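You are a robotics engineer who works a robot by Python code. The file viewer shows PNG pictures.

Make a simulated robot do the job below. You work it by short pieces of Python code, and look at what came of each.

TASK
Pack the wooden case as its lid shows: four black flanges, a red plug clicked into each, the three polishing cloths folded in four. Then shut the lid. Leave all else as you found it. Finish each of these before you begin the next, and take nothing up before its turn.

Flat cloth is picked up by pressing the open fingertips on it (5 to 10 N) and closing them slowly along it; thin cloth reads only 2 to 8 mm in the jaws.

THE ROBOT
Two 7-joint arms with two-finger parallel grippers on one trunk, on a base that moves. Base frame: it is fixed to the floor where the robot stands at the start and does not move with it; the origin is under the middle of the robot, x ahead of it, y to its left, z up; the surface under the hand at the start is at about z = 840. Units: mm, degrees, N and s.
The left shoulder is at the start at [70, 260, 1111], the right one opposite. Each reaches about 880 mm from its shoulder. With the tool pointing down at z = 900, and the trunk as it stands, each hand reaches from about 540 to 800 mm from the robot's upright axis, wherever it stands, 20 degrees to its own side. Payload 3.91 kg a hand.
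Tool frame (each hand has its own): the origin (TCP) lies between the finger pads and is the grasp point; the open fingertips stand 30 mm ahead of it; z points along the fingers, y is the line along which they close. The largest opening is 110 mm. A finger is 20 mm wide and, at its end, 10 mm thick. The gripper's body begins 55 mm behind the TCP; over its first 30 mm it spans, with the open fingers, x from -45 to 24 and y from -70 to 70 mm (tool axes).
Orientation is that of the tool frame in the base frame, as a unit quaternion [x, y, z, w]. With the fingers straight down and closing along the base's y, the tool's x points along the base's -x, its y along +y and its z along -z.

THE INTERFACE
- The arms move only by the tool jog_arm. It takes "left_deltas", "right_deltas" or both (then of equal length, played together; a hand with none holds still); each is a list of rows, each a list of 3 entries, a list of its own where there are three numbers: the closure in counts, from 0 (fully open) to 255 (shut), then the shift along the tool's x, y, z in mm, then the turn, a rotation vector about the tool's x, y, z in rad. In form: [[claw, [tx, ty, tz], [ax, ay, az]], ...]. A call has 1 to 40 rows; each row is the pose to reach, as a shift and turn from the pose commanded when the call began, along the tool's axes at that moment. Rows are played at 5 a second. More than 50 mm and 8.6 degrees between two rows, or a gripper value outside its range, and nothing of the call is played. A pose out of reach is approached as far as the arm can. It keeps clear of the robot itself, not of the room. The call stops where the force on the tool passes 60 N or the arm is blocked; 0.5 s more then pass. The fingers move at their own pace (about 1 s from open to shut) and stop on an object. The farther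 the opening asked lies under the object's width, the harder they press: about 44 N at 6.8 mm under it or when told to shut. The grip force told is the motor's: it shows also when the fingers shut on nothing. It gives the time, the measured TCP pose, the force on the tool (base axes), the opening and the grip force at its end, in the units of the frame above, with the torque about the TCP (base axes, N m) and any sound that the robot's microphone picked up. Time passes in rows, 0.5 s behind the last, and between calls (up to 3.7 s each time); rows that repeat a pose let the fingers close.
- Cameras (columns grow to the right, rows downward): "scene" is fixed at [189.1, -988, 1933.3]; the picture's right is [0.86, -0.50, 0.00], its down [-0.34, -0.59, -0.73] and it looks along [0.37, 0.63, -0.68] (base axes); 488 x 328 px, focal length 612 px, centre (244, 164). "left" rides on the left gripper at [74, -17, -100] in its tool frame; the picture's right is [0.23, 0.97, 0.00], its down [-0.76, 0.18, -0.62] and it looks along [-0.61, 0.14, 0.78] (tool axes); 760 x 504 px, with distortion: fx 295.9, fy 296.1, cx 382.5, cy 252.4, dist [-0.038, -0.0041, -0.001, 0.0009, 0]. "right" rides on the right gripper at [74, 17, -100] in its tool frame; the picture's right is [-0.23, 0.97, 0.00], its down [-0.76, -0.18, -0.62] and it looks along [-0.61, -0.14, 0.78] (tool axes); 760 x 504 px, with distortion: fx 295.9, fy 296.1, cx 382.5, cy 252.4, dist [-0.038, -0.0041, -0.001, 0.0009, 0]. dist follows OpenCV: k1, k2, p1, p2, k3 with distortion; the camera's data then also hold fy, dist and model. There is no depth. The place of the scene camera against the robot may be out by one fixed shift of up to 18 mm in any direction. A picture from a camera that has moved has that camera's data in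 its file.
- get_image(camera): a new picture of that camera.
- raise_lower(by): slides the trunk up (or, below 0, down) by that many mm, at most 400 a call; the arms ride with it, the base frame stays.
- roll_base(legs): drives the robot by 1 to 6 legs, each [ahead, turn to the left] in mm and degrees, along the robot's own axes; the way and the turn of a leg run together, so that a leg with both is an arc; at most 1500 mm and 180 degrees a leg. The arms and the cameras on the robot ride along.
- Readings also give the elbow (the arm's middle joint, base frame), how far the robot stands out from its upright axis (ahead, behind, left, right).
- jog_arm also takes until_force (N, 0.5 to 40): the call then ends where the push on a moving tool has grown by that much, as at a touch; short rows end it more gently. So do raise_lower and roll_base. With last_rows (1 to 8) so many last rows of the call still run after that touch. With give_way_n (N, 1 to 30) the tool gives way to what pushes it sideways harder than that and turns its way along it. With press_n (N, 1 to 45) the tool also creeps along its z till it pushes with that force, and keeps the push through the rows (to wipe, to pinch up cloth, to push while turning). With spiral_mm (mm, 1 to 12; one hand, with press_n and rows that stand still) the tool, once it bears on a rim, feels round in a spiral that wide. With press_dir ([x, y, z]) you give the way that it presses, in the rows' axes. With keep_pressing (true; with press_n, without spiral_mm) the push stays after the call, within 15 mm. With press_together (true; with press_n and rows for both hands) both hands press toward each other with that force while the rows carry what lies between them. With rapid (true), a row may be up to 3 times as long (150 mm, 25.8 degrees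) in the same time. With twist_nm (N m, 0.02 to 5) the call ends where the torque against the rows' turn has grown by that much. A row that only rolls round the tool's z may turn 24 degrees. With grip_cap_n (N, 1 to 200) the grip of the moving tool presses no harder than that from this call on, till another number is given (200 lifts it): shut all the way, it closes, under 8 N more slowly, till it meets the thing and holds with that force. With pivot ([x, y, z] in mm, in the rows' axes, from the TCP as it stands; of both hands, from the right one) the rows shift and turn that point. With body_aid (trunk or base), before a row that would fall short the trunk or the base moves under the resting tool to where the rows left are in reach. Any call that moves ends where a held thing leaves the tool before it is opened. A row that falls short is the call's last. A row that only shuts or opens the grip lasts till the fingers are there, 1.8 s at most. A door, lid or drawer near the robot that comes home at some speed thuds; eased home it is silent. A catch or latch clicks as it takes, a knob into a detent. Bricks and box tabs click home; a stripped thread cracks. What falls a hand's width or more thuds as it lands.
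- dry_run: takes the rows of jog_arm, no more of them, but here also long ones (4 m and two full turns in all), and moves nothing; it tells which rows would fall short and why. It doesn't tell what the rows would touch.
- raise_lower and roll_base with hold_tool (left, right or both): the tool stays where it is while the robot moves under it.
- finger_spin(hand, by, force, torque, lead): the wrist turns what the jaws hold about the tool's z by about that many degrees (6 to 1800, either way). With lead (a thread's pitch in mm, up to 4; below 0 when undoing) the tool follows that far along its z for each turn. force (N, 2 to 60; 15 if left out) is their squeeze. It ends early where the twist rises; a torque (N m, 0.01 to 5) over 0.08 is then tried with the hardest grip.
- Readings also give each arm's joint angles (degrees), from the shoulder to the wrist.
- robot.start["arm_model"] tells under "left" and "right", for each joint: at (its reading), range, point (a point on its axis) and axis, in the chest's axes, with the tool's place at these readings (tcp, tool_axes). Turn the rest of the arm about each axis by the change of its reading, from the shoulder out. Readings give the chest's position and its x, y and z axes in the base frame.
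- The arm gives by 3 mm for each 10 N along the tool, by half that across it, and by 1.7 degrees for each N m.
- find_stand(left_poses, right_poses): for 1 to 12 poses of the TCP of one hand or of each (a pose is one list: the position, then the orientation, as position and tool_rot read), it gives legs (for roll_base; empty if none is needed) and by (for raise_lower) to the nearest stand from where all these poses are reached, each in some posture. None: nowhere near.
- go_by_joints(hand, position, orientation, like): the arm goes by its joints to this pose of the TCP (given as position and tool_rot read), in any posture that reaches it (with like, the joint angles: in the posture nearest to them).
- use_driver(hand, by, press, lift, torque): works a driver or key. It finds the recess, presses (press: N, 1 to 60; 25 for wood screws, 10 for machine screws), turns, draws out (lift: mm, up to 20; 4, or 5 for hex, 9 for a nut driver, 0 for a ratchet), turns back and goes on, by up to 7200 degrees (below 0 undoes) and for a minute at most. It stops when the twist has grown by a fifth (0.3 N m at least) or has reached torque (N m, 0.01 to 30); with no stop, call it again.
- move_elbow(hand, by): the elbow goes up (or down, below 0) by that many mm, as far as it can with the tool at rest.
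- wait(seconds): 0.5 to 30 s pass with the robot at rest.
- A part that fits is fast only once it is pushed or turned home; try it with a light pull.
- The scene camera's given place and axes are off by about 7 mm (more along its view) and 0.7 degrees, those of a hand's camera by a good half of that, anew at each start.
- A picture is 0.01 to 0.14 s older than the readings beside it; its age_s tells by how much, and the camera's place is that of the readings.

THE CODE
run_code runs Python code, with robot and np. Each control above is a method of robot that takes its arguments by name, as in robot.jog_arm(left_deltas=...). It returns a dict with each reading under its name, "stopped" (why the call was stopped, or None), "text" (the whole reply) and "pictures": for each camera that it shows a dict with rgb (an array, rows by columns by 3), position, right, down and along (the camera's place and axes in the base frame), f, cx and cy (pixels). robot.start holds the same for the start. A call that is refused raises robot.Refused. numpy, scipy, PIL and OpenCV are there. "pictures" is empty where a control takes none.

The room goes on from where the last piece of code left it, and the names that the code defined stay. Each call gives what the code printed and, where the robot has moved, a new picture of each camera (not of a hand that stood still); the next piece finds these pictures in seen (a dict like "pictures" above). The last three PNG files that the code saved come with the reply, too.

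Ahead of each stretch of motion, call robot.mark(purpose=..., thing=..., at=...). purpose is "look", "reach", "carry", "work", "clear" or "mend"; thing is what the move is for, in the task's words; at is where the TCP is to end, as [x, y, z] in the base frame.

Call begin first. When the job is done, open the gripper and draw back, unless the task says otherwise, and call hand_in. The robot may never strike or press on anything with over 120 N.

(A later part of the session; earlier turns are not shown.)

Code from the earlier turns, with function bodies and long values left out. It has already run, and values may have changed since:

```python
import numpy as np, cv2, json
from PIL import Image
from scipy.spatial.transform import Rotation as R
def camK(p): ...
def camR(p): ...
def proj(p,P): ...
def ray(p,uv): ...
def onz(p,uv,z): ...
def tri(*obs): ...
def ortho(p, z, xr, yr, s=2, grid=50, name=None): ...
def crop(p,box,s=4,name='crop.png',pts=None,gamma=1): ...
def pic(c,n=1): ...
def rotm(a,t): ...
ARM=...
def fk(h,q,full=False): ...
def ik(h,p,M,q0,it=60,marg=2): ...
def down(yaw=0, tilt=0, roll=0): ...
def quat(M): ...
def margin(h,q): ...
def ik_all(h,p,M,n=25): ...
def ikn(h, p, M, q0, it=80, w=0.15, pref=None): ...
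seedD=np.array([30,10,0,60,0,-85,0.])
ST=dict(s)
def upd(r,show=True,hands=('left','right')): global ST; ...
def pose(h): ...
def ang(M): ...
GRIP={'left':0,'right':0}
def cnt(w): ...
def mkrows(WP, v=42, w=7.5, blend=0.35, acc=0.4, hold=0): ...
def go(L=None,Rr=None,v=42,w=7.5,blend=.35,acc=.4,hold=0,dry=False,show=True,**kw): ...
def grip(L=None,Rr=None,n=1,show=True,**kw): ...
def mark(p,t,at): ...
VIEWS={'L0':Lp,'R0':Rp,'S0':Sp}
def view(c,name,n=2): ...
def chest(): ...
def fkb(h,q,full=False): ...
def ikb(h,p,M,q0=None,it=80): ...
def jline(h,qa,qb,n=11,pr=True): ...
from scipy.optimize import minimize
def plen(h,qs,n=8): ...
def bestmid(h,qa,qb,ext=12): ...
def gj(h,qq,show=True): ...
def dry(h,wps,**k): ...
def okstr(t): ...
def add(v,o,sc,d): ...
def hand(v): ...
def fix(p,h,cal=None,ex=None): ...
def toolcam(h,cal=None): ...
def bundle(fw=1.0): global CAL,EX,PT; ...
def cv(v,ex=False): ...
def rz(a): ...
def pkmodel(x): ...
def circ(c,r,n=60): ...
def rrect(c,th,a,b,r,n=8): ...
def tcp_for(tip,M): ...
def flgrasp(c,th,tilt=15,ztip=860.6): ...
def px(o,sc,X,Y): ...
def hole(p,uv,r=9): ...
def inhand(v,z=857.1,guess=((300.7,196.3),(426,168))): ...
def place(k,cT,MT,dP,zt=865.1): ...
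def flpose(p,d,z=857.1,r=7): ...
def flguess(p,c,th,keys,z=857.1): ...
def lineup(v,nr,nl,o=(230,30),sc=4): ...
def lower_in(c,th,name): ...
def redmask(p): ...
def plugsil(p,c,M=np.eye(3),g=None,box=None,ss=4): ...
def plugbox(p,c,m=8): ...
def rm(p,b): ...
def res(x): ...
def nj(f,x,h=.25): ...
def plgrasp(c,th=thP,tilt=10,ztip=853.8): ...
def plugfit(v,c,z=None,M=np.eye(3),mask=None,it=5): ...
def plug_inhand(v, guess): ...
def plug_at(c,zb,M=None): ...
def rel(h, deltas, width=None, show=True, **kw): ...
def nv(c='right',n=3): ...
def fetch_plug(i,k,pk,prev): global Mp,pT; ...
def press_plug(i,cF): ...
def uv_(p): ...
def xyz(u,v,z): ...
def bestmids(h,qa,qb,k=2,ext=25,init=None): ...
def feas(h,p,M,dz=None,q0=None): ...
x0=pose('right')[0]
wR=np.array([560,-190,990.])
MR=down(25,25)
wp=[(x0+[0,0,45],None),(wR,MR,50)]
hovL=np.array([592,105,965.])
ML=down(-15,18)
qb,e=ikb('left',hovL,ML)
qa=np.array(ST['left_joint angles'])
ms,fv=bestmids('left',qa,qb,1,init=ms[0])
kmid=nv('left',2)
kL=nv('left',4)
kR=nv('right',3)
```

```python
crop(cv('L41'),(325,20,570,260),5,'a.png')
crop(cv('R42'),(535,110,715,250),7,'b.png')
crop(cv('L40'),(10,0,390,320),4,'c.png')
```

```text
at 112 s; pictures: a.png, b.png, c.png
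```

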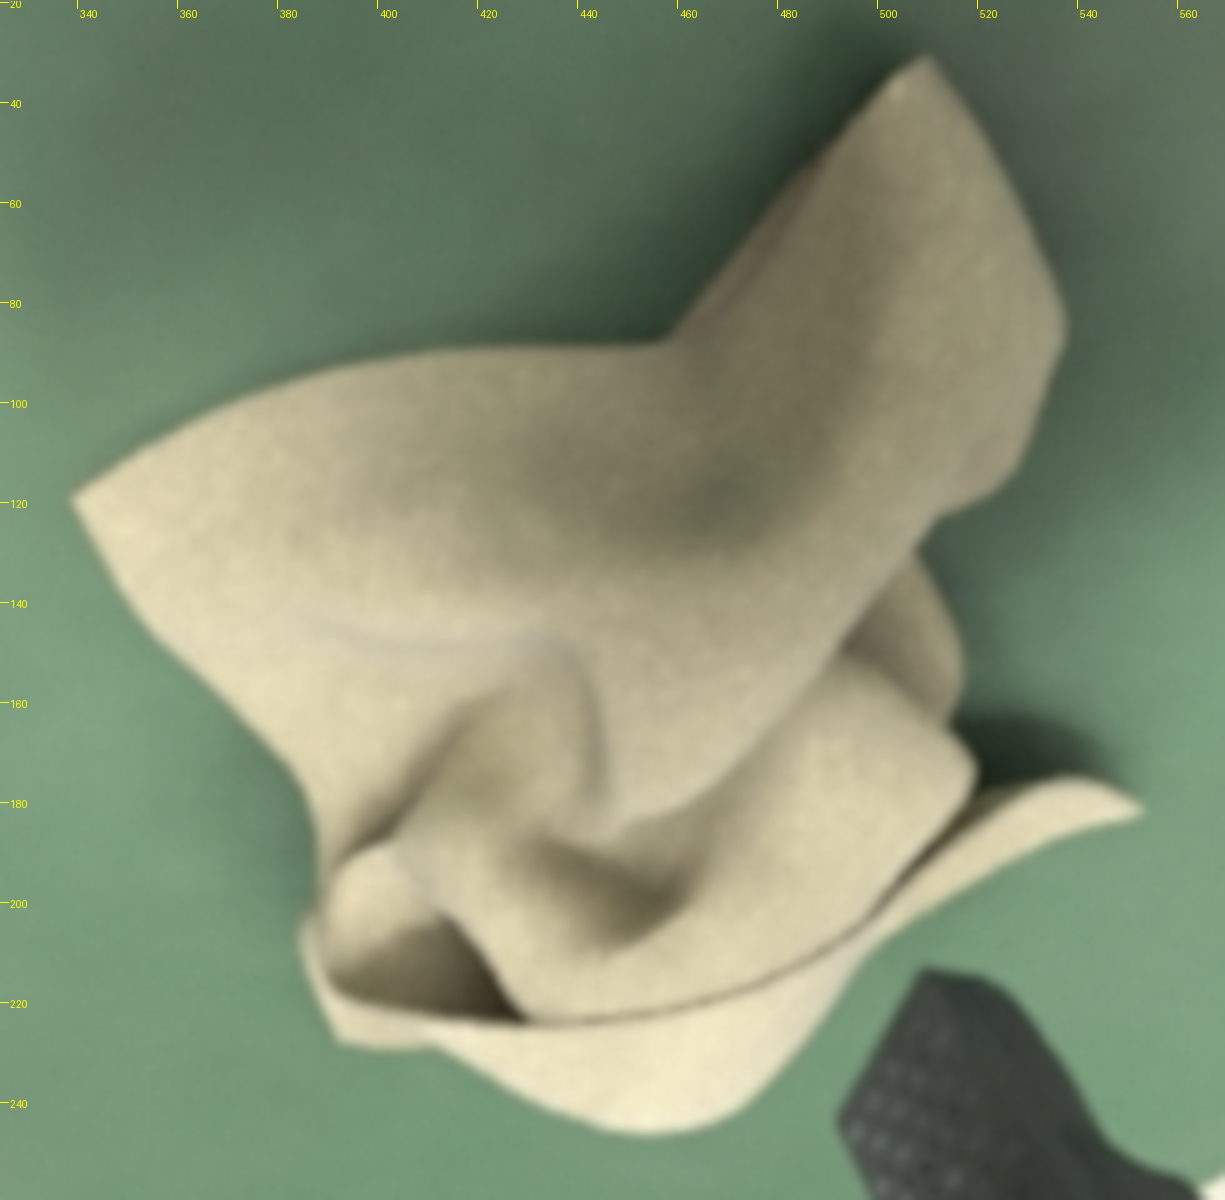

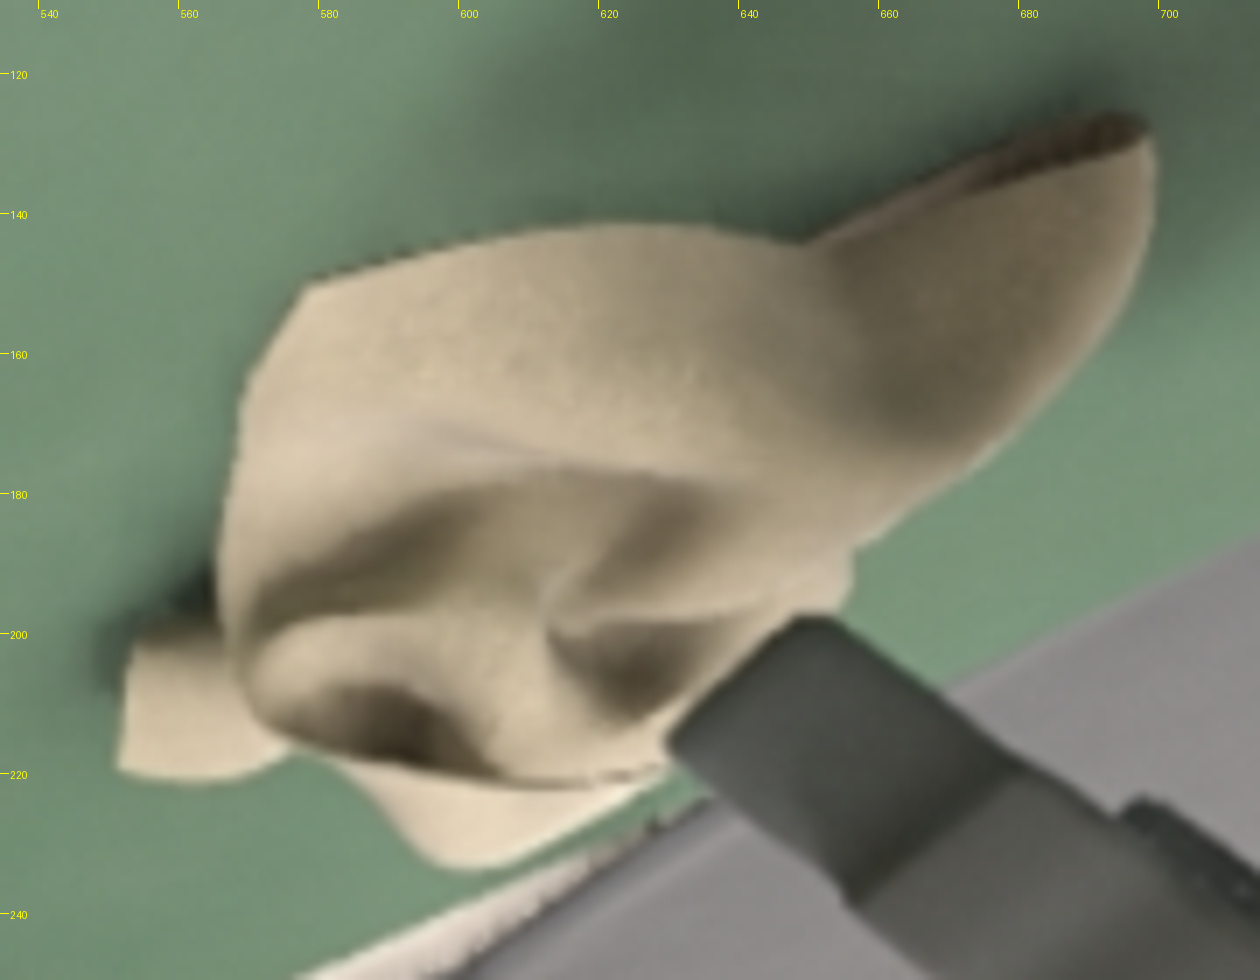

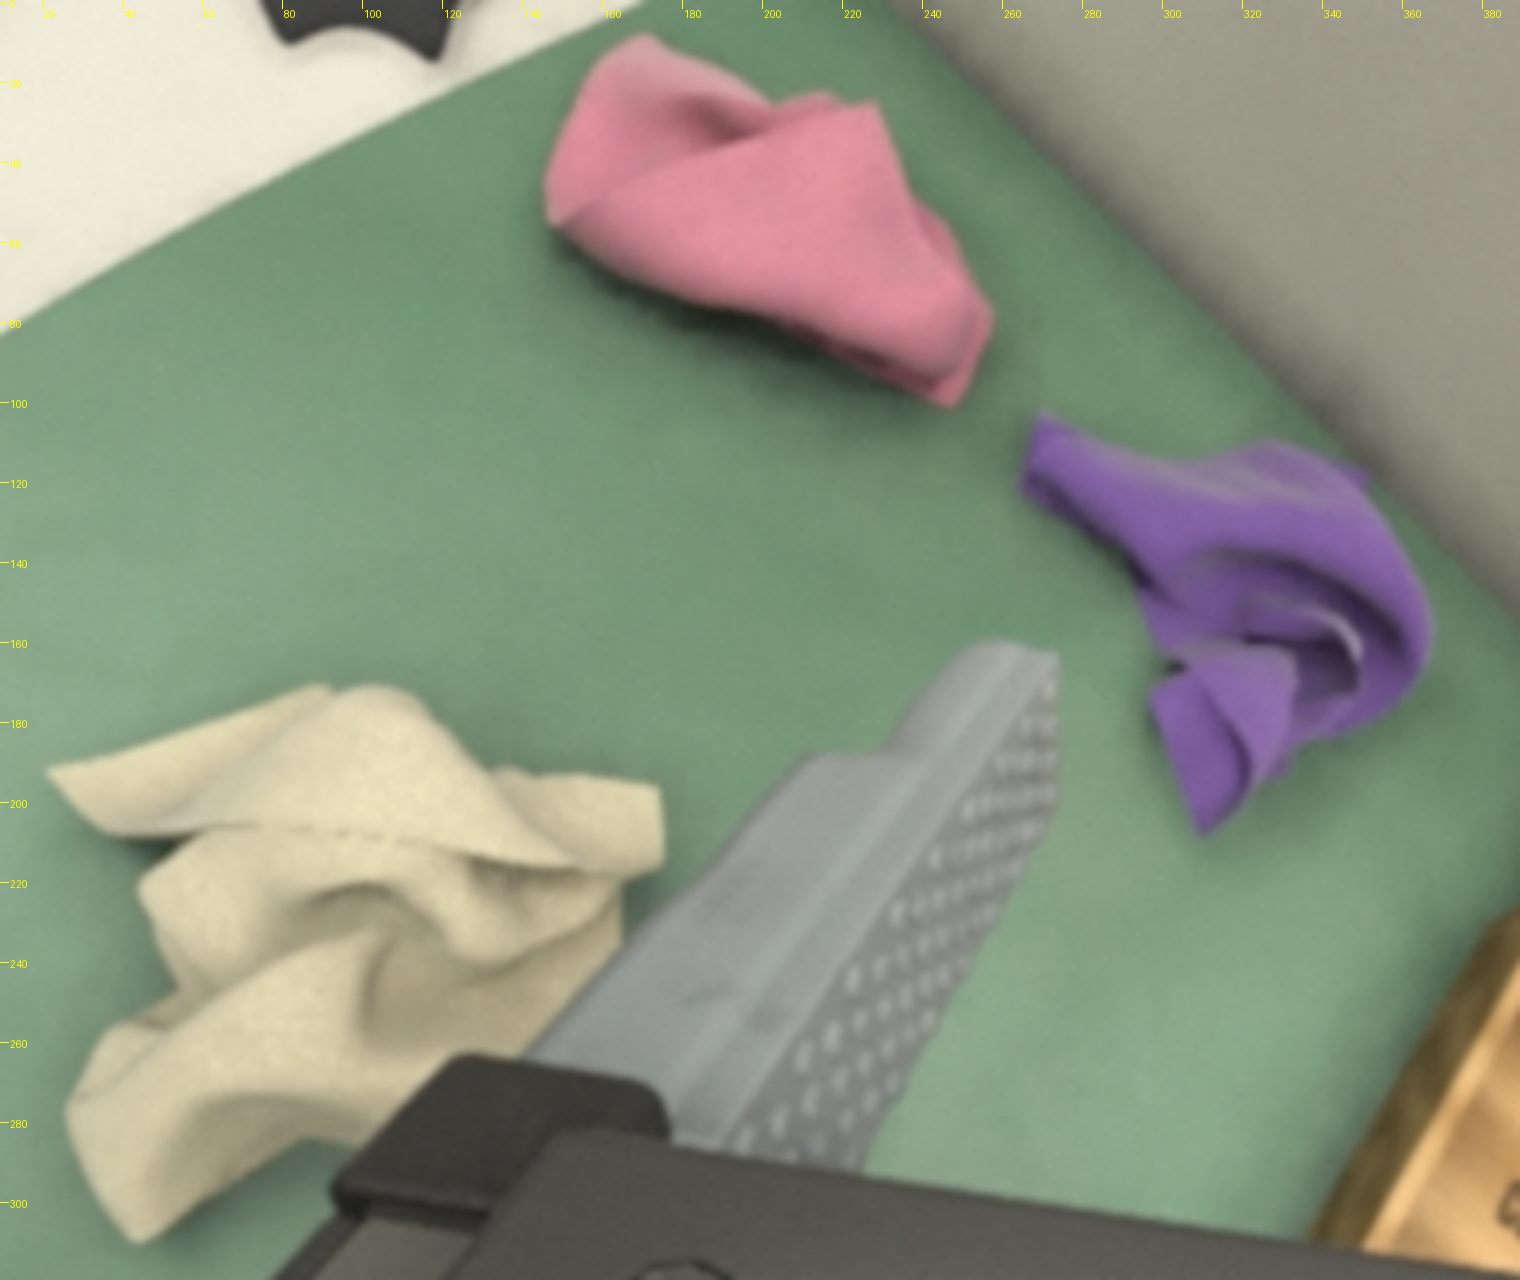

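```python
A_=cv('L41');B_=cv('L40');C_=cv('R42');S=cv('S38');L0=cv('L0')
pa=lambda X,Y:(A_,px((325,20),5,X,Y));pb=lambda X,Y:(B_,px((10,0),4,X,Y));pc=lambda X,Y:(C_,px((535,110),7,X,Y));ps=lambda X,Y:(S,px((130,100),7,X,Y))
print('b',tri(pa(72,497),pc(308,288),ps(350,638)))
print('d',tri(pa(1146,811),pb(46,769),ps(275,322)))
print('d hem bend',tri(pa(1050,780),pb(130,836)))
print('underfold',tri(pa(977,770),pb(138,886)))
print('hem mid',tri(pa(870,918),pb(215,828)))
print('hem top',tri(pa(535,1024),pb(455,853),pc(505,779)))
print('loop',tri(pa(325,970),pc(240,690)))
print('c',tri(pa(340,1043),pb(660,788),pc(118,768)))
print('a',tri(pa(927,55),pb(138,1244),pc(1152,132)))
print('b hems',onz(*pa(150,635),843),onz(*pa(295,770),845),onz(*pa(230,408),842),onz(*pa(420,350),842))
print('d other hem',onz(*pb(180,737),845),onz(*pb(320,686),845))
im=Image.new('RGB',(1500,750))
im.paste(ortho(A_,850,(600,750),(120,270),5,25),(0,0));im.paste(ortho(B_,850,(600,750),(120,270),5,25),(750,0));im.save('a.png')
```

```text
b (array([615.75,  59.31, 840.08]), [0.8, 1.5, 2.1])
d (array([660.59, 224.58, 849.98]), [1.4, 2.1, 1.9])
d hem bend (array([647.92, 200.79, 859.49]), [1.9, 1.9])
underfold (array([634.67, 185.7 , 873.28]), [0.4, 0.4])
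hem mid (array([651.34, 174.12, 885.06]), [0.2, 0.2])
hem top (array([665.4 , 127.17, 893.17]), [1.7, 2.3, 2.2])
loop (array([683.19,  96.09, 867.32]), [1.8, 1.8])
c (array([710.84,  97.97, 862.58]), [0.5, 1.8, 1.4])
a (array([558.36, 158.59, 851.89]), [1.1, 1.8, 1.9])
b hems [637.51  68.89 843.  ] [662.09  90.26 845.  ] [602.3   83.68 842.  ] [594.68 108.61 842.  ]
d other hem [680.1  207.32 845.  ] [707.36 186.83 845.  ]
at 112 s; pictures: a.png
```

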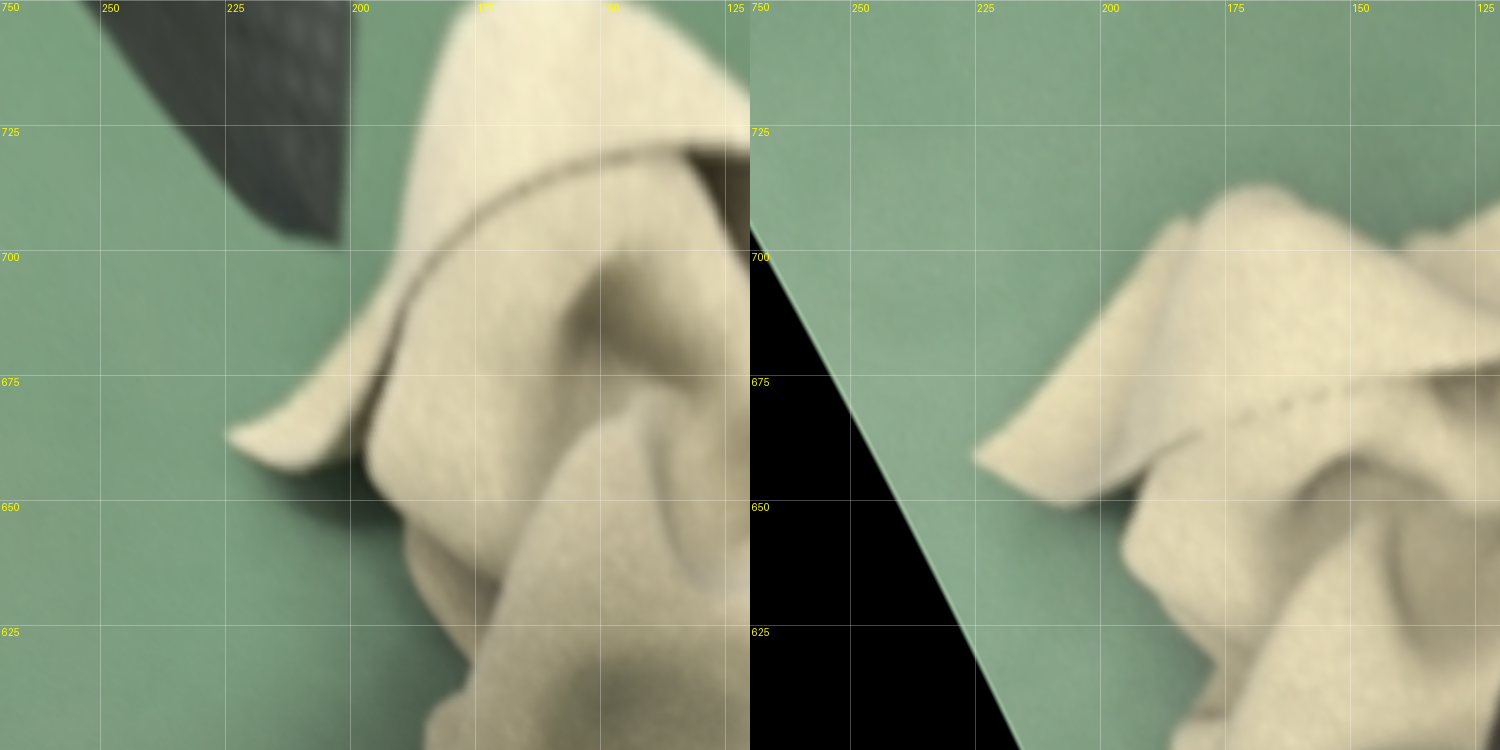

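```python
def lean(yaw,fwd=0,left=0,az=0):
    return rz(az)@(R.from_euler('y',-fwd,degrees=True)*R.from_euler('x',left,degrees=True)).as_matrix()@down(yaw-az)
def fs(h,tip,M,dz=None):
    q,e=feas(h,tcp_for(tip,M),M,dz);return (f'm{margin(h,q).min():3.0f} '+str(q.round(0).astype(int).tolist())) if e<1.5 else f'short {e:.0f}'
for dz in (300,270,240):
    print(dz,'R b',[fs('right',(623,82,843),down(24,t),dz) for t in (12,20)])
    print(dz,'L d',[fs('left',(664,210,843),down(y,t),dz) for y,t in ((-75,10),(-60,15))])
for dz in (310,260):
  for nm,x,z,f in (('hang',600,1120,40),('hang',600,1120,55),('touch',620,1080,40),('back',470,950,20),('back',470,950,35),('final',600,843,0),('final',600,843,10)):
    print(dz,nm,f,'R',fs('right',(x,-35,z),lean(88,f,10),dz),'L',fs('left',(x,180,z),lean(-88,f,-10),dz))
```

```text
300 R b ['short 75', 'm  4 [42, -19, -36, 30, -11, -54, 27]']
300 L d ['m 23 [48, 0, 5, 25, -19, -70, -60]', 'm 25 [42, 2, 6, 34, -29, -68, -38]']
270 R b ['short 7', 'm  6 [40, -17, -35, 42, -13, -63, 28]']
270 L d ['m 24 [46, 1, 4, 34, -32, -76, -48]', 'm 24 [41, 1, 10, 43, -34, -75, -34]']
240 R b ['m  3 [45, -20, -28, 36, -14, -72, 24]', 'm  7 [38, -16, -33, 50, -13, -70, 26]']
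240 L d ['m 23 [45, 0, 9, 42, -38, -83, -44]', 'm 22 [40, -1, 14, 50, -36, -83, -34]']
310 hang 40 R m 18 [26, -5, -25, 109, -15, -94, -50] L m 11 [20, -12, 3, 117, -2, -98, -92]
310 hang 55 R m 31 [43, 18, -60, 113, -20, -81, -7] L m 22 [18, 6, -1, 120, -62, -74, -23]
310 touch 40 R m 21 [27, -2, -25, 101, -26, -86, -37] L m  8 [21, -15, 14, 109, -30, -90, -76]
310 back 20 R m 17 [7, -6, -24, 107, -20, -93, -47] L m  9 [1, -14, 6, 115, -9, -96, -90]
310 back 35 R m 33 [23, 19, -61, 111, -17, -80, -8] L m 26 [-2, 9, -4, 118, -53, -72, -28]
310 final 0 R m 13 [42, -10, -12, 33, -31, -70, -42] L m 23 [36, 0, 4, 45, -43, -79, -49]
310 final 10 R m 18 [34, -5, -22, 49, -35, -66, -32] L m 25 [28, 2, -2, 59, -45, -72, -44]
260 hang 40 R m 13 [31, -7, -27, 112, -4, -102, -58] L m  9 [26, -8, -3, 120, 6, -106, -93]
260 hang 55 R m 27 [35, 10, -43, 116, -18, -88, -27] L m  9 [17, -14, 2, 125, 3, -87, -101]
260 touch 40 R m 16 [29, -7, -23, 105, -16, -94, -51] L m 10 [24, -13, 5, 114, -7, -98, -90]
260 back 20 R m 13 [9, -6, -27, 113, -7, -102, -56] L m  9 [4, -8, -3, 122, 5, -106, -93]
260 back 35 R m 26 [15, 11, -45, 118, -21, -89, -22] L m  8 [-5, -15, 1, 127, 4, -87, -103]
260 final 0 R m 11 [39, -12, -5, 47, -39, -84, -38] L m 18 [34, -5, 14, 59, -43, -93, -53]
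260 final 10 R m 15 [32, -8, -13, 61, -40, -79, -34] L m 18 [27, -5, 10, 70, -46, -86, -51]
at 112 s; pictures: none, as the robot has not moved
```

```python
def dry2(L,Rr,**k):
    WP={h:w for h,w in(('left',L),('right',Rr)) if w is not None}
    rows,_=mkrows(WP,**k)
    for kk,rr in rows.items():
        if len(rr)>40: rows[kk]=rr[::-1][::int(np.ceil(len(rr)/40))][::-1]
    return f'[{len(rr)}] '+robot.dry_run(**rows)['text']
def pinch_pose(c,yaw,tilt,z=841.):
    # c: where the lowest fingertip corners are to stand (middle between the fingers)
    M=down(yaw,tilt);low=np.array([10*np.sign(tilt) if abs(tilt)>3 else 0,0,30.]);return np.r_[c[:2],z]-M@low,M
b=np.array([615.8,59,841]);hb=np.array([.91,.41,0]);nb=np.array([-.41,.91,0])
for tl in (20,25,30):
    gR,MgR=pinch_pose(b+13*hb+24*nb,24,tl)
    gL,MgL=pinch_pose(np.array([664,219,0]),-72,12)
    print(tl,gR,gL,dry2([(gL+[0,0,85],MgL,62),(gL,MgL)],[(gR+[0,-20,70],MgR,40),(gR,MgR)]))
    print(fs('right',gR+30*MgR[:,2],MgR))
```

```text
20 [617.    85.82 872.61] [665.1  215.63 872.42] [13] right hand would fall short: row 3, 4, 5, 6, 7, 8, 9, 10, 11, 12, 13 (row 3: the arm would meet the robot's body; short by 10.0 mm and 0.0 degrees; the last pose is in reach with the trunk moved by -300.0 mm; with body_aid the robot looks for a place from which the rows are in reach)
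m  2 [44, -21, -36, 25, -9, -52, 26]
25 [614.49  84.7  872.42] [665.1  215.63 872.42] [13] right hand would fall short: row 3, 4, 5, 6, 7, 8, 9, 10, 11, 12, 13 (row 3: the arm would meet the robot's body; short by 30.0 mm and 0.0 degrees; the last pose is in reach with the trunk moved by -300.0 mm; with body_aid the robot looks for a place from which the rows are in reach)
m  6 [39, -17, -41, 36, -9, -52, 29]
30 [612.    83.59 871.98] [665.1  215.63 872.42] [13] right hand would fall short: row 3, 4, 5, 6, 7, 8, 9, 10, 11, 12, 13 (row 3: the arm would meet the robot's body; short by 29.0 mm and 1.0 degrees; the last pose is in reach with the trunk moved by -300.0 mm; with body_aid the robot looks for a place from which the rows are in reach)
m  9 [36, -14, -45, 43, -6, -50, 30]
at 112 s; pictures: scene
```

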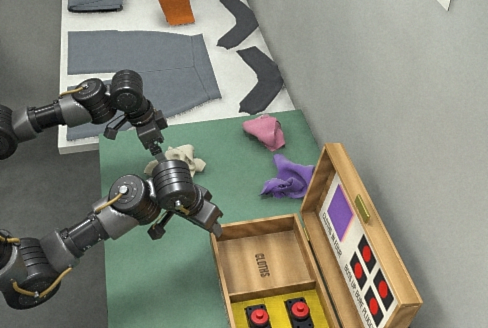

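```python
print(ST['right_joint angles'],ST['right_elbow'])
for y in (-150,-100,-50,-20):
    print(y,okstr(dry('right',[((590,y,960),down(24,25))])),okstr(dry('right',[((600,y,900),down(0,25))])),okstr(dry('right',[((600,y,900),down(50,25))])))
for tl,yw in((25,24),(30,24),(30,40)):
    gR,MgR=pinch_pose(b+13*hb+24*nb,yw,tl)
    print(dry2([(gL+[0,40,95],MgL,62),(gL+[0,40,95],MgL),(gL+[0,40,95],MgL)],[((620,-170,950),MgR,40),(gR+[0,-40,40],MgR),(gR,MgR)]))
```

```text
[15.3, -9.3, -0.6, 100.9, 18.7, -93.5, -42.0] [198.0, -198.0, 1059.0]
-150 B(2,3,4/4:11) ok B(,3,4,5,6/6:9)
-100 B(2,3,4,5/5:21) ok B(,3,4,5,6/6:11)
-50 B(3,4,5,6/6:40) B(6/7:23) B(,4,5,6,7/7:11)
-20 B(,4,5,6,7/7:9) B(6/8:34) B(,5,6,7,8/8:10)
[17] right hand would fall short: row 4, 5, 6, 7, 8, 9, 10, 11, 12, 13, 14, 15, 16, 17 (row 4: the arm would meet the robot's body; short by 10.0 mm and 0.0 degrees; the last pose is in reach with the trunk moved by -300.0 mm; with body_aid the robot looks for a place from which the rows are in reach)
[17] right hand would fall short: row 3, 4, 5, 6, 7, 8, 9, 10, 11, 12, 13, 14, 15, 16, 17 (row 3: the arm would meet the robot's body; short by 8.0 mm and 1.0 degrees; the last pose is in reach with the trunk moved by -300.0 mm; with body_aid the robot looks for a place from which the rows are in reach)
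[17] right hand would fall short: row 3, 4, 5, 6, 7, 8, 9, 10, 11, 12, 13, 14, 15, 16, 17 (row 3: the arm would meet the robot's body; short by 9.0 mm and 2.0 degrees; the last pose is in reach with the trunk moved by -100.0 mm; with body_aid the robot looks for a place from which the rows are in reach)
at 112 s; pictures: scene
```

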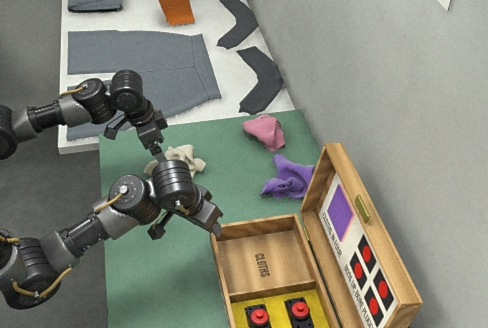

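```python
ims=[]
for v,box in (('L1',(340,0,760,140)),('L0',(340,0,760,140))):
    p=cv(v);pts=[]
    for z in (50,300):
        pts+=[(280,y,z) for y in range(-280,281,20)]+[(x,280,z) for x in range(0,281,20)]
    uv=proj(p,np.array(pts,float));print(v,[(pt,q.round(0).tolist()) for pt,q in zip(pts,uv) if 0<q[0]<760 and 0<q[1]<504][::3])
    ims.append(crop(p,box,3,None,uv,gamma=.5))
im=Image.new('RGB',(1260,850));im.paste(ims[0],(0,0));im.paste(ims[1],(0,425));im.save('a.png')
for v in ('R9','R13'):
    p=cv(v);print(v,p['position'],uv_(p['position']),[uv_(onz(p,np.array(q,float),0)) for q in ((0,0),(0,100),(150,0),(300,0),(180,0),(0,200),(0,260),(75,262),(100,228))])
```

```text
L1 [((280, 120, 50), [430.0, 0.0]), ((280, 180, 50), [444.0, 5.0]), ((280, 240, 50), [457.0, 9.0]), ((240, 280, 50), [470.0, 0.0]), ((280, 160, 300), [450.0, 0.0]), ((280, 220, 300), [466.0, 5.0]), ((280, 280, 300), [482.0, 10.0])]
L0 [((280, 180, 50), [458.0, 1.0]), ((280, 240, 50), [475.0, 7.0]), ((260, 280, 50), [488.0, 3.0]), ((280, 240, 300), [498.0, 4.0]), ((280, 280, 300), [511.0, 8.0])]
R9 [ 297.74 -179.05  967.55] [339.1 -75.7 967.6] [array([  224.5, -1013.7,     0. ]), array([  439.7, -1287.6,     0. ]), array([ 394. , -624.4,    0. ]), array([ 502.2, -261.1,    0. ]), array([ 417.3, -552. ,    0. ]), array([  737.7, -1776.9,     0. ]), array([ 1029.4, -2289.5,    -0. ]), array([ 1177.9, -1897.3,     0. ]), array([ 1015.7, -1517.5,     0. ])]
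R13 [410.18  -5.27 968.35] [390.8 124.7 968.4] [array([-204. , -611.7,    0. ]), array([-163.2, -956.5,    0. ]), array([ 144.9, -368.1,   -0. ]), array([ 427.5, -115. ,    0. ]), array([ 202.8, -318.5,   -0. ]), array([ -164.4, -1525.8,     0. ]), array([ -183.2, -2109. ,     0. ]), array([  147.4, -1852.3,     0. ]), array([  207.6, -1447.8,     0. ])]
at 112 s; pictures: a.png
```

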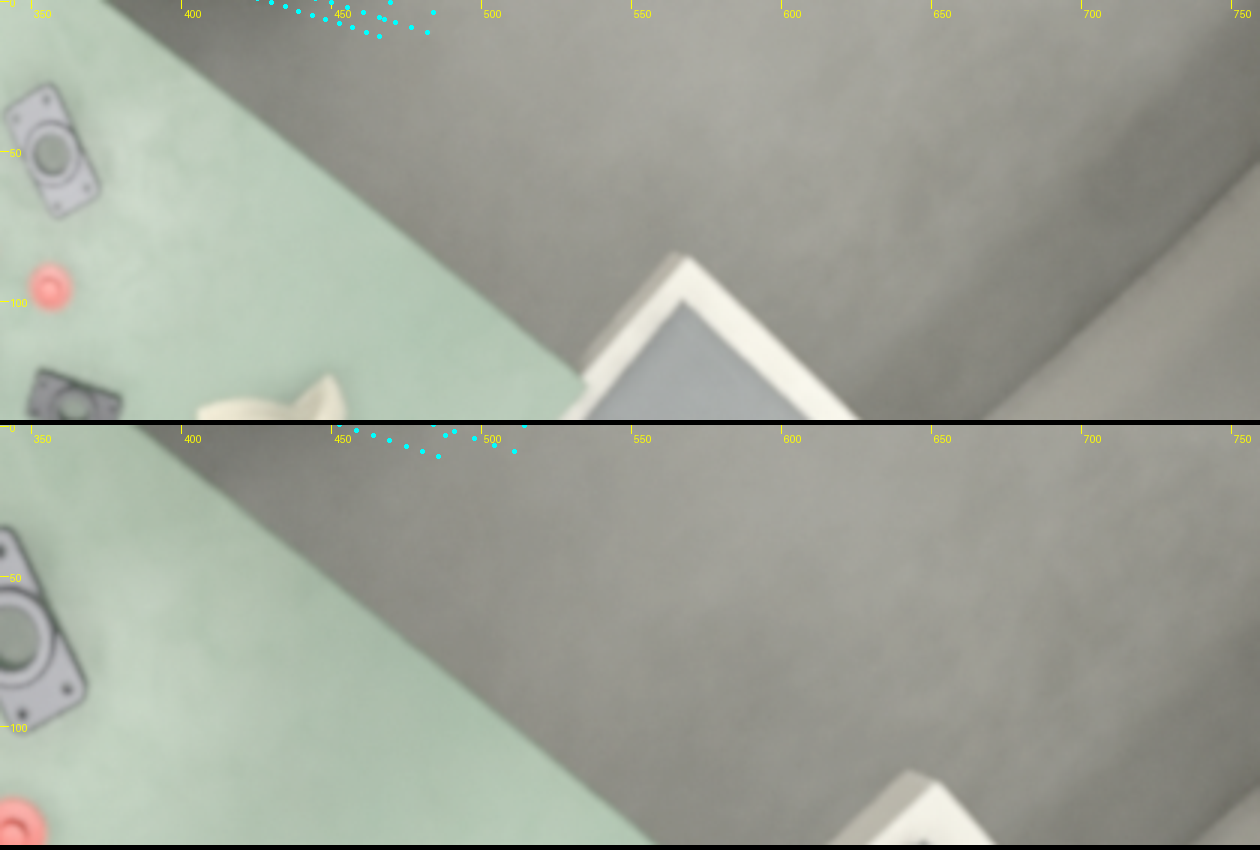

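```python
mark('reach','cream polishing cloth',[625,240,965])
upd(robot.roll_base(legs=[[65,12]]))
print(ST['robot x, y, heading'],ST['chest axes'])
kL=nv('left',3);kR=nv('right',3);kS=nv('scene',4);print(kL,kR,kS)
pts=np.array([[615.8,59.3,841],[660.6,224,850],[558.4,158,851],[711,97,862],PT['tFL'],PT['bFL'],PT['tBL']])
crop(cv(kL),(0,0,760,340),2,'a.png',proj(cv(kL),pts));crop(cv(kR),(0,0,760,340),2,'b.png',proj(cv(kR),pts))
```

```text
t 115.2 stopped: None [] chest [64.1, 5.7, 1410.6]
  left [622.0, 231.9, 965.6] ypr [-3.2, 18.0, 0.2] F [0.0, -0.2, 0.4] T [0.02, 0.04, 0.01] w 109.9 g 0.0 q [23, -6, -14, 84, -8, -90, 9]
  right [651.8, -63.6, 990.2] ypr [36.8, 25.1, 0.2] F [0.0, 0.3, -0.8] T [-0.04, -0.02, -0.03] w 50.2 g 0.0 q [17, -7, -8, 99, 42, -94, -58]
[63.3, 4.8, 11.8] [[0.9784, 0.2066, 0.0009], [-0.2066, 0.9784, 0.0006], [-0.0007, -0.0007, 1.0]]
L43 R44 S45
at 115 s; pictures: scene, right, left, a.png, b.png
```

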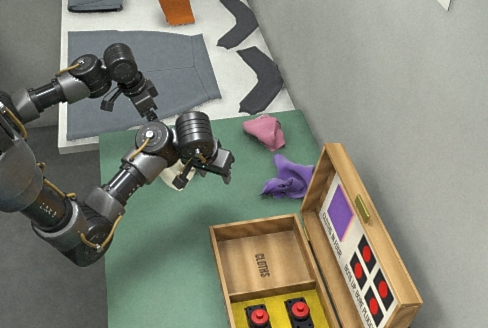

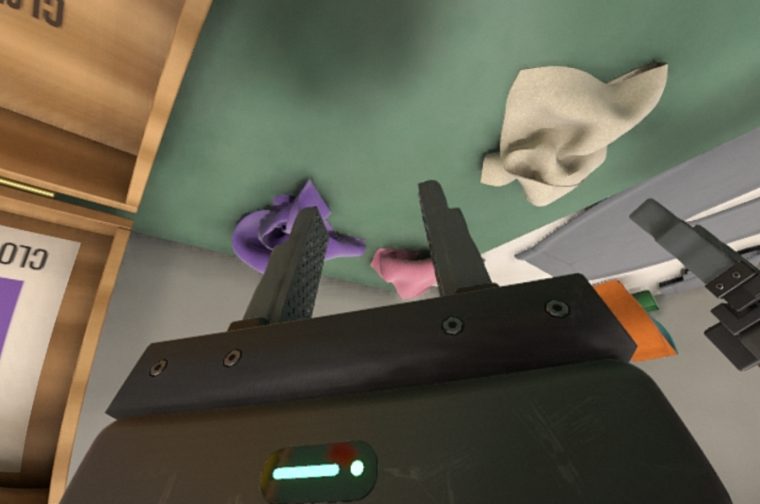

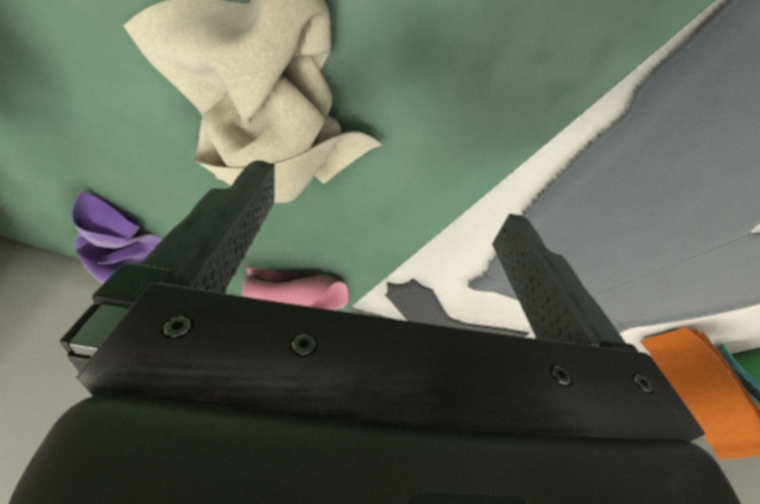

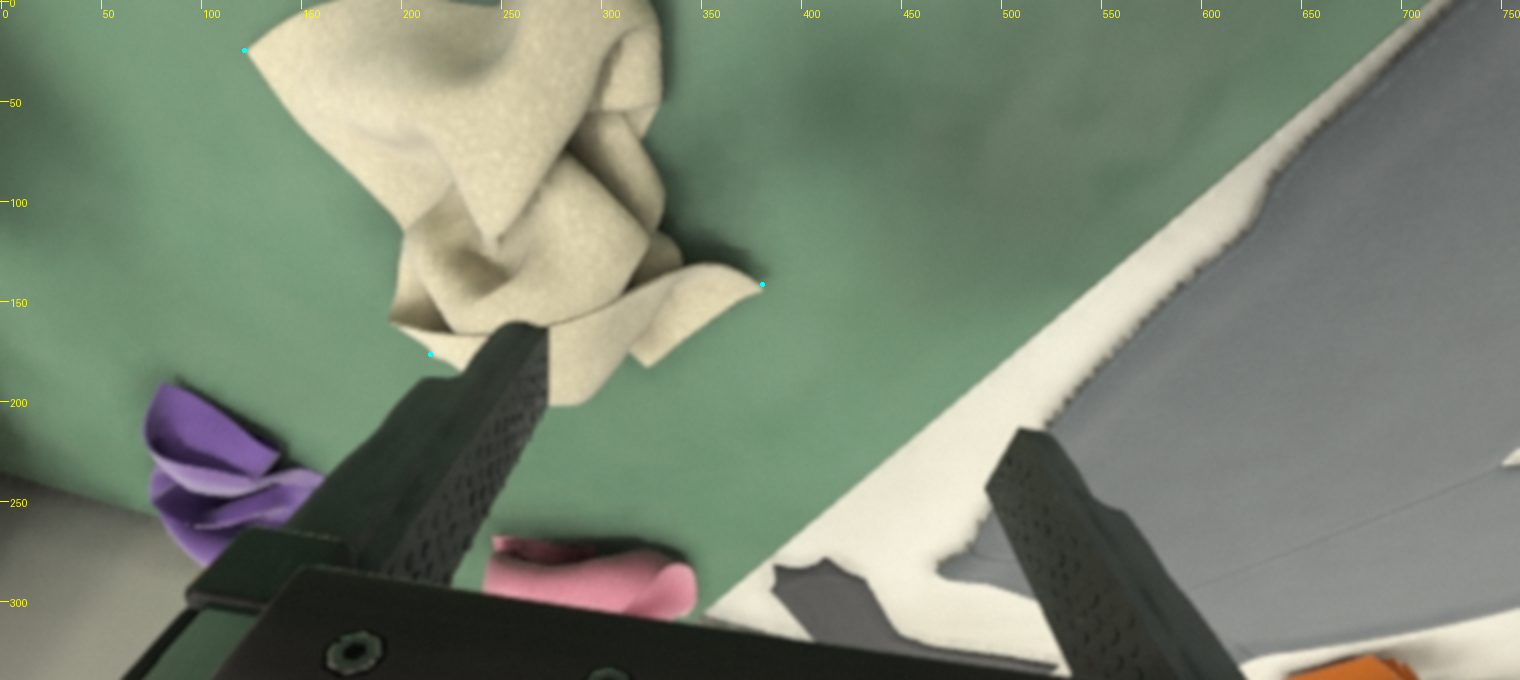

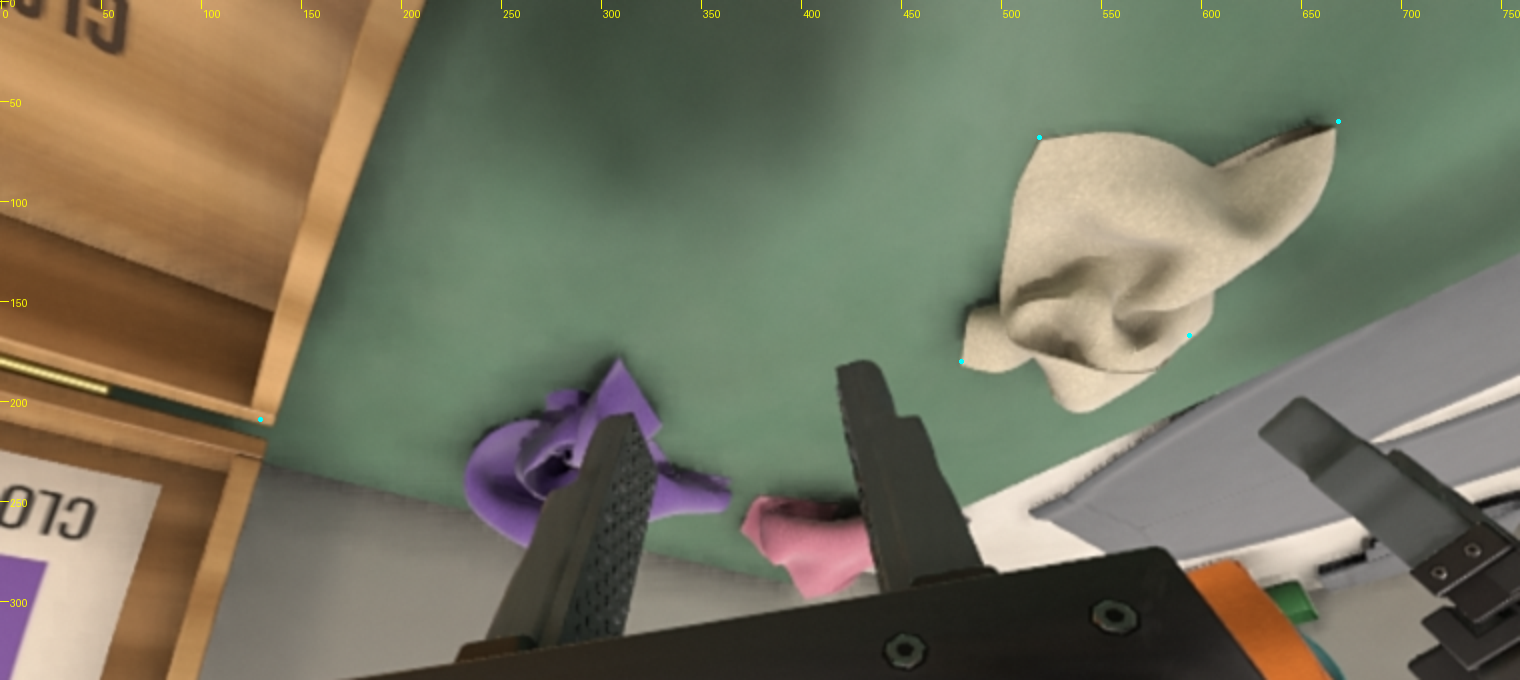

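```python
HD=11.9
for tl in (12,18,24):
    gR,MgR=pinch_pose(b+13*hb+24*nb,24,tl)
    gL,MgL=pinch_pose(np.array([664,219,0]),-72,12)
    print(tl,'L',okstr(dry2([(gL+[0,10,70],MgL,62),(gL,MgL)],None)),'R',okstr(dry2(None,[(gR+[0,-20,70],MgR,40),(gR,MgR)])),'both',dry2([(gL+[0,10,70],MgL,62),(gL,MgL)],[(gR+[0,-20,70],MgR,40),(gR,MgR)]))
    print(fs('right',gR+30*MgR[:,2],MgR),fs('left',gL+30*MgL[:,2],MgL))
```

```text
12 L ok R ok both [14] every row is in reach
m 15 [25, -8, -27, 65, -4, -79, 20] m 15 [45, -8, -5, 29, -28, -69, -48]
18 L ok R ok both [14] every row is in reach
m 17 [22, -6, -31, 71, -2, -75, 22] m 15 [45, -8, -5, 29, -28, -69, -48]
24 L ok R ok both [14] every row is in reach
m 20 [20, -3, -36, 75, 1, -70, 24] m 15 [45, -8, -5, 29, -28, -69, -48]
at 115 s; pictures: scene
```

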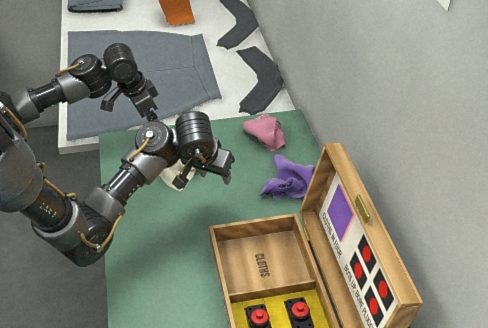

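```python
print('low fold',onz(cv('L43'),np.array([341.,130]),848),'d',onz(cv('L43'),np.array([381.,144.5]),850),'b',onz(cv('L43'),np.array([123.,25]),841),onz(cv('R44'),np.array([519.,69]),841))
gL,MgL=pinch_pose(np.array([660,223.5,0]),-75,12,z=845)
gR,MgR=pinch_pose(b+13*hb+24*nb,24,12)
mark('reach','cream polishing cloth',gL)
go(L=[(gL+[0,8,65],MgL,52),(gL,MgL)],Rr=[(gR+[0,-75,75],MgR,40),(gR+[0,-60,55],MgR)],v=[42,22])
kL=nv('left',3);kR=nv('right',3);print(kL,kR)
crop(cv(kL),(230,100,530,330),5,'a.png',gamma=.8)
```

```text
low fold [658.25 194.7  848.  ] d [662.75 224.36 850.  ] b [615.92  60.12 841.  ] [616.42  59.57 841.  ]
t 118.9 stopped: None ["left joints allow a turn about the tool's z of: [140.0, -110.0]", "right joints allow a turn about the tool's z of: [30.0, -260.0]"] chest [65.2, 6.7, 1410.6]
  left [661.4, 221.1, 875.7] ypr [-75.0, 12.2, -0.3] F [0.1, 0.1, 0.3] T [0.0, 0.02, 0.0] w 52.1 g 0.2 q [44, -7, -4, 31, -31, -71, -50]
  right [622.3, 28.5, 927.1] ypr [24.1, 11.9, 0.0] F [0.1, 0.0, 0.1] T [0.0, 0.01, -0.01] w 41.0 g 0.0 q [23, -7, -30, 79, 49, -92, -30]
L46 R47
at 119 s; pictures: scene, right, left, a.png
```

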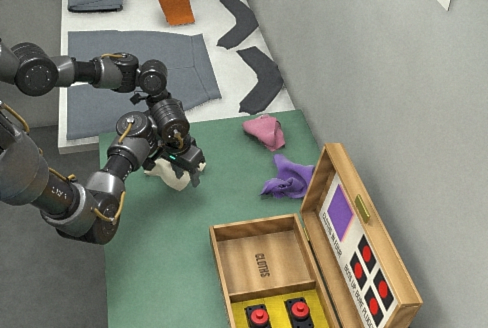

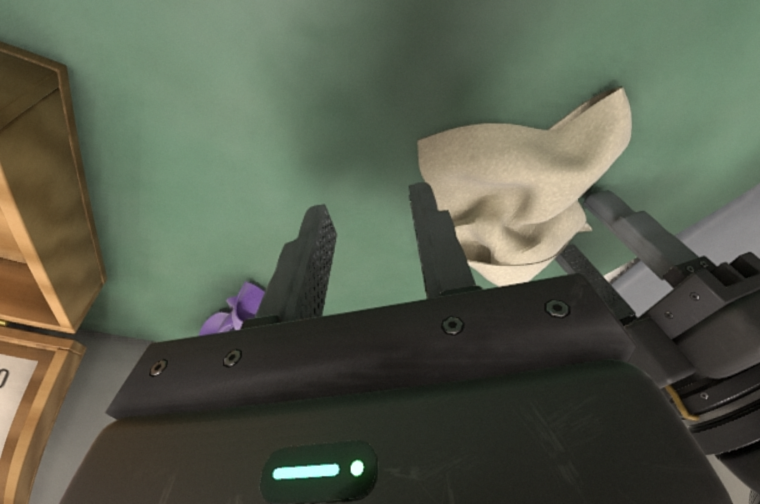

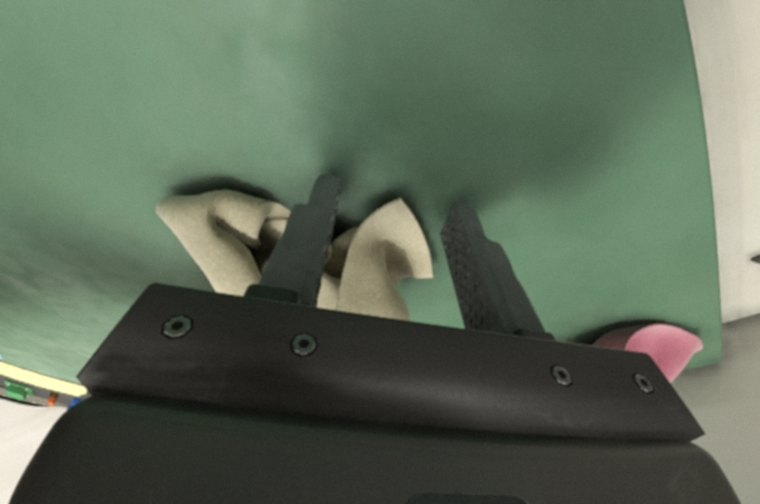

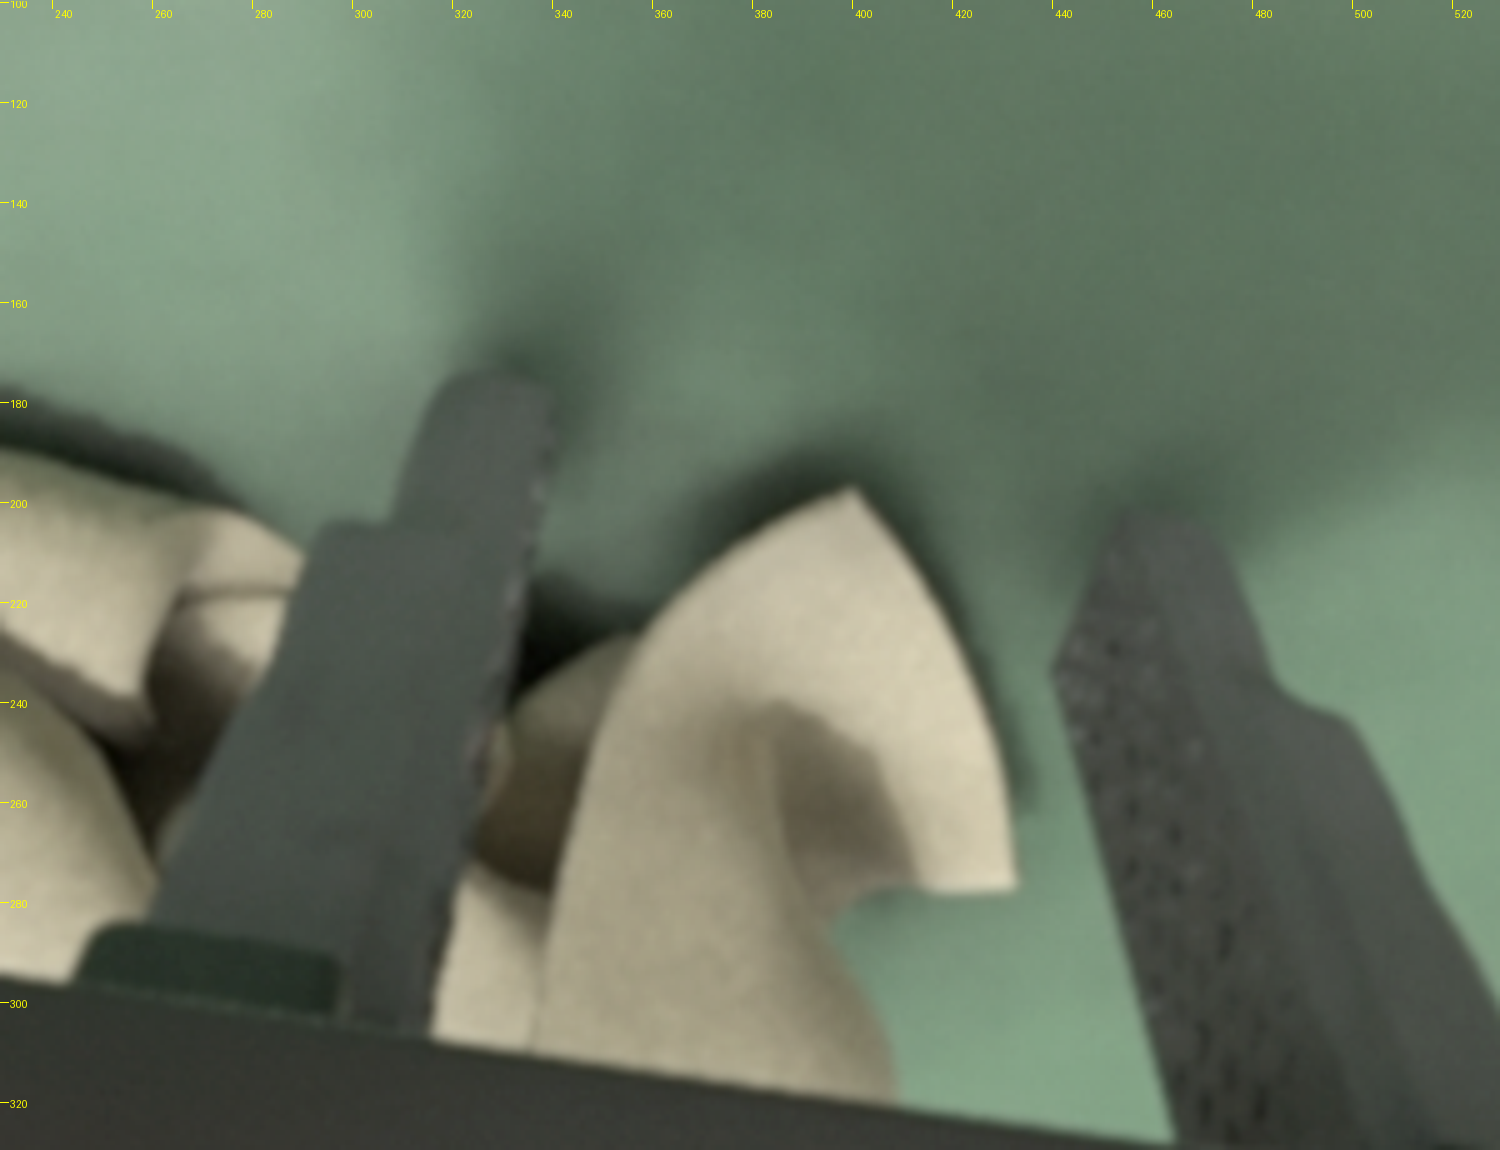

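```python
def pinch(hs,press=6,nstill=3,step=7,show=True,**kw):
    rows={}
    n=max(int(np.ceil(110*(1-GRIP[h]/255)/step)) for h in hs)
    for h in hs:
        g0=GRIP[h];cs=[g0]*nstill+[int(round(g0+(255-g0)*(i+1)/n)) for i in range(n)]+[255]
        rows[h+'_deltas']=[[c,[0,0,0],[0,0,0]] for c in cs];GRIP[h]=255
    return upd(robot.jog_arm(**rows,press_n=press,**kw),show,tuple(hs))
mark('work','cream polishing cloth',gL-[0,0,4])
pinch(['left'],5,nstill=4)
kL=nv('left',3);print(kL)
crop(cv(kL),(230,100,530,330),5,'a.png',gamma=.8)
```

```text
t 123.3 stopped: None ["left joints allow a turn about the tool's z of: [130.0, -110.0]"] chest [64.2, 6.3, 1410.6]
  left [661.7, 219.3, 871.2] ypr [-75.1, 12.0, -0.0] F [-1.0, -0.3, 5.7] T [0.01, 0.02, 0.03] w 1.9 g 44.1 q [45, -8, -5, 29, -29, -70, -50]
L48
at 123 s; pictures: scene, left, a.png
```

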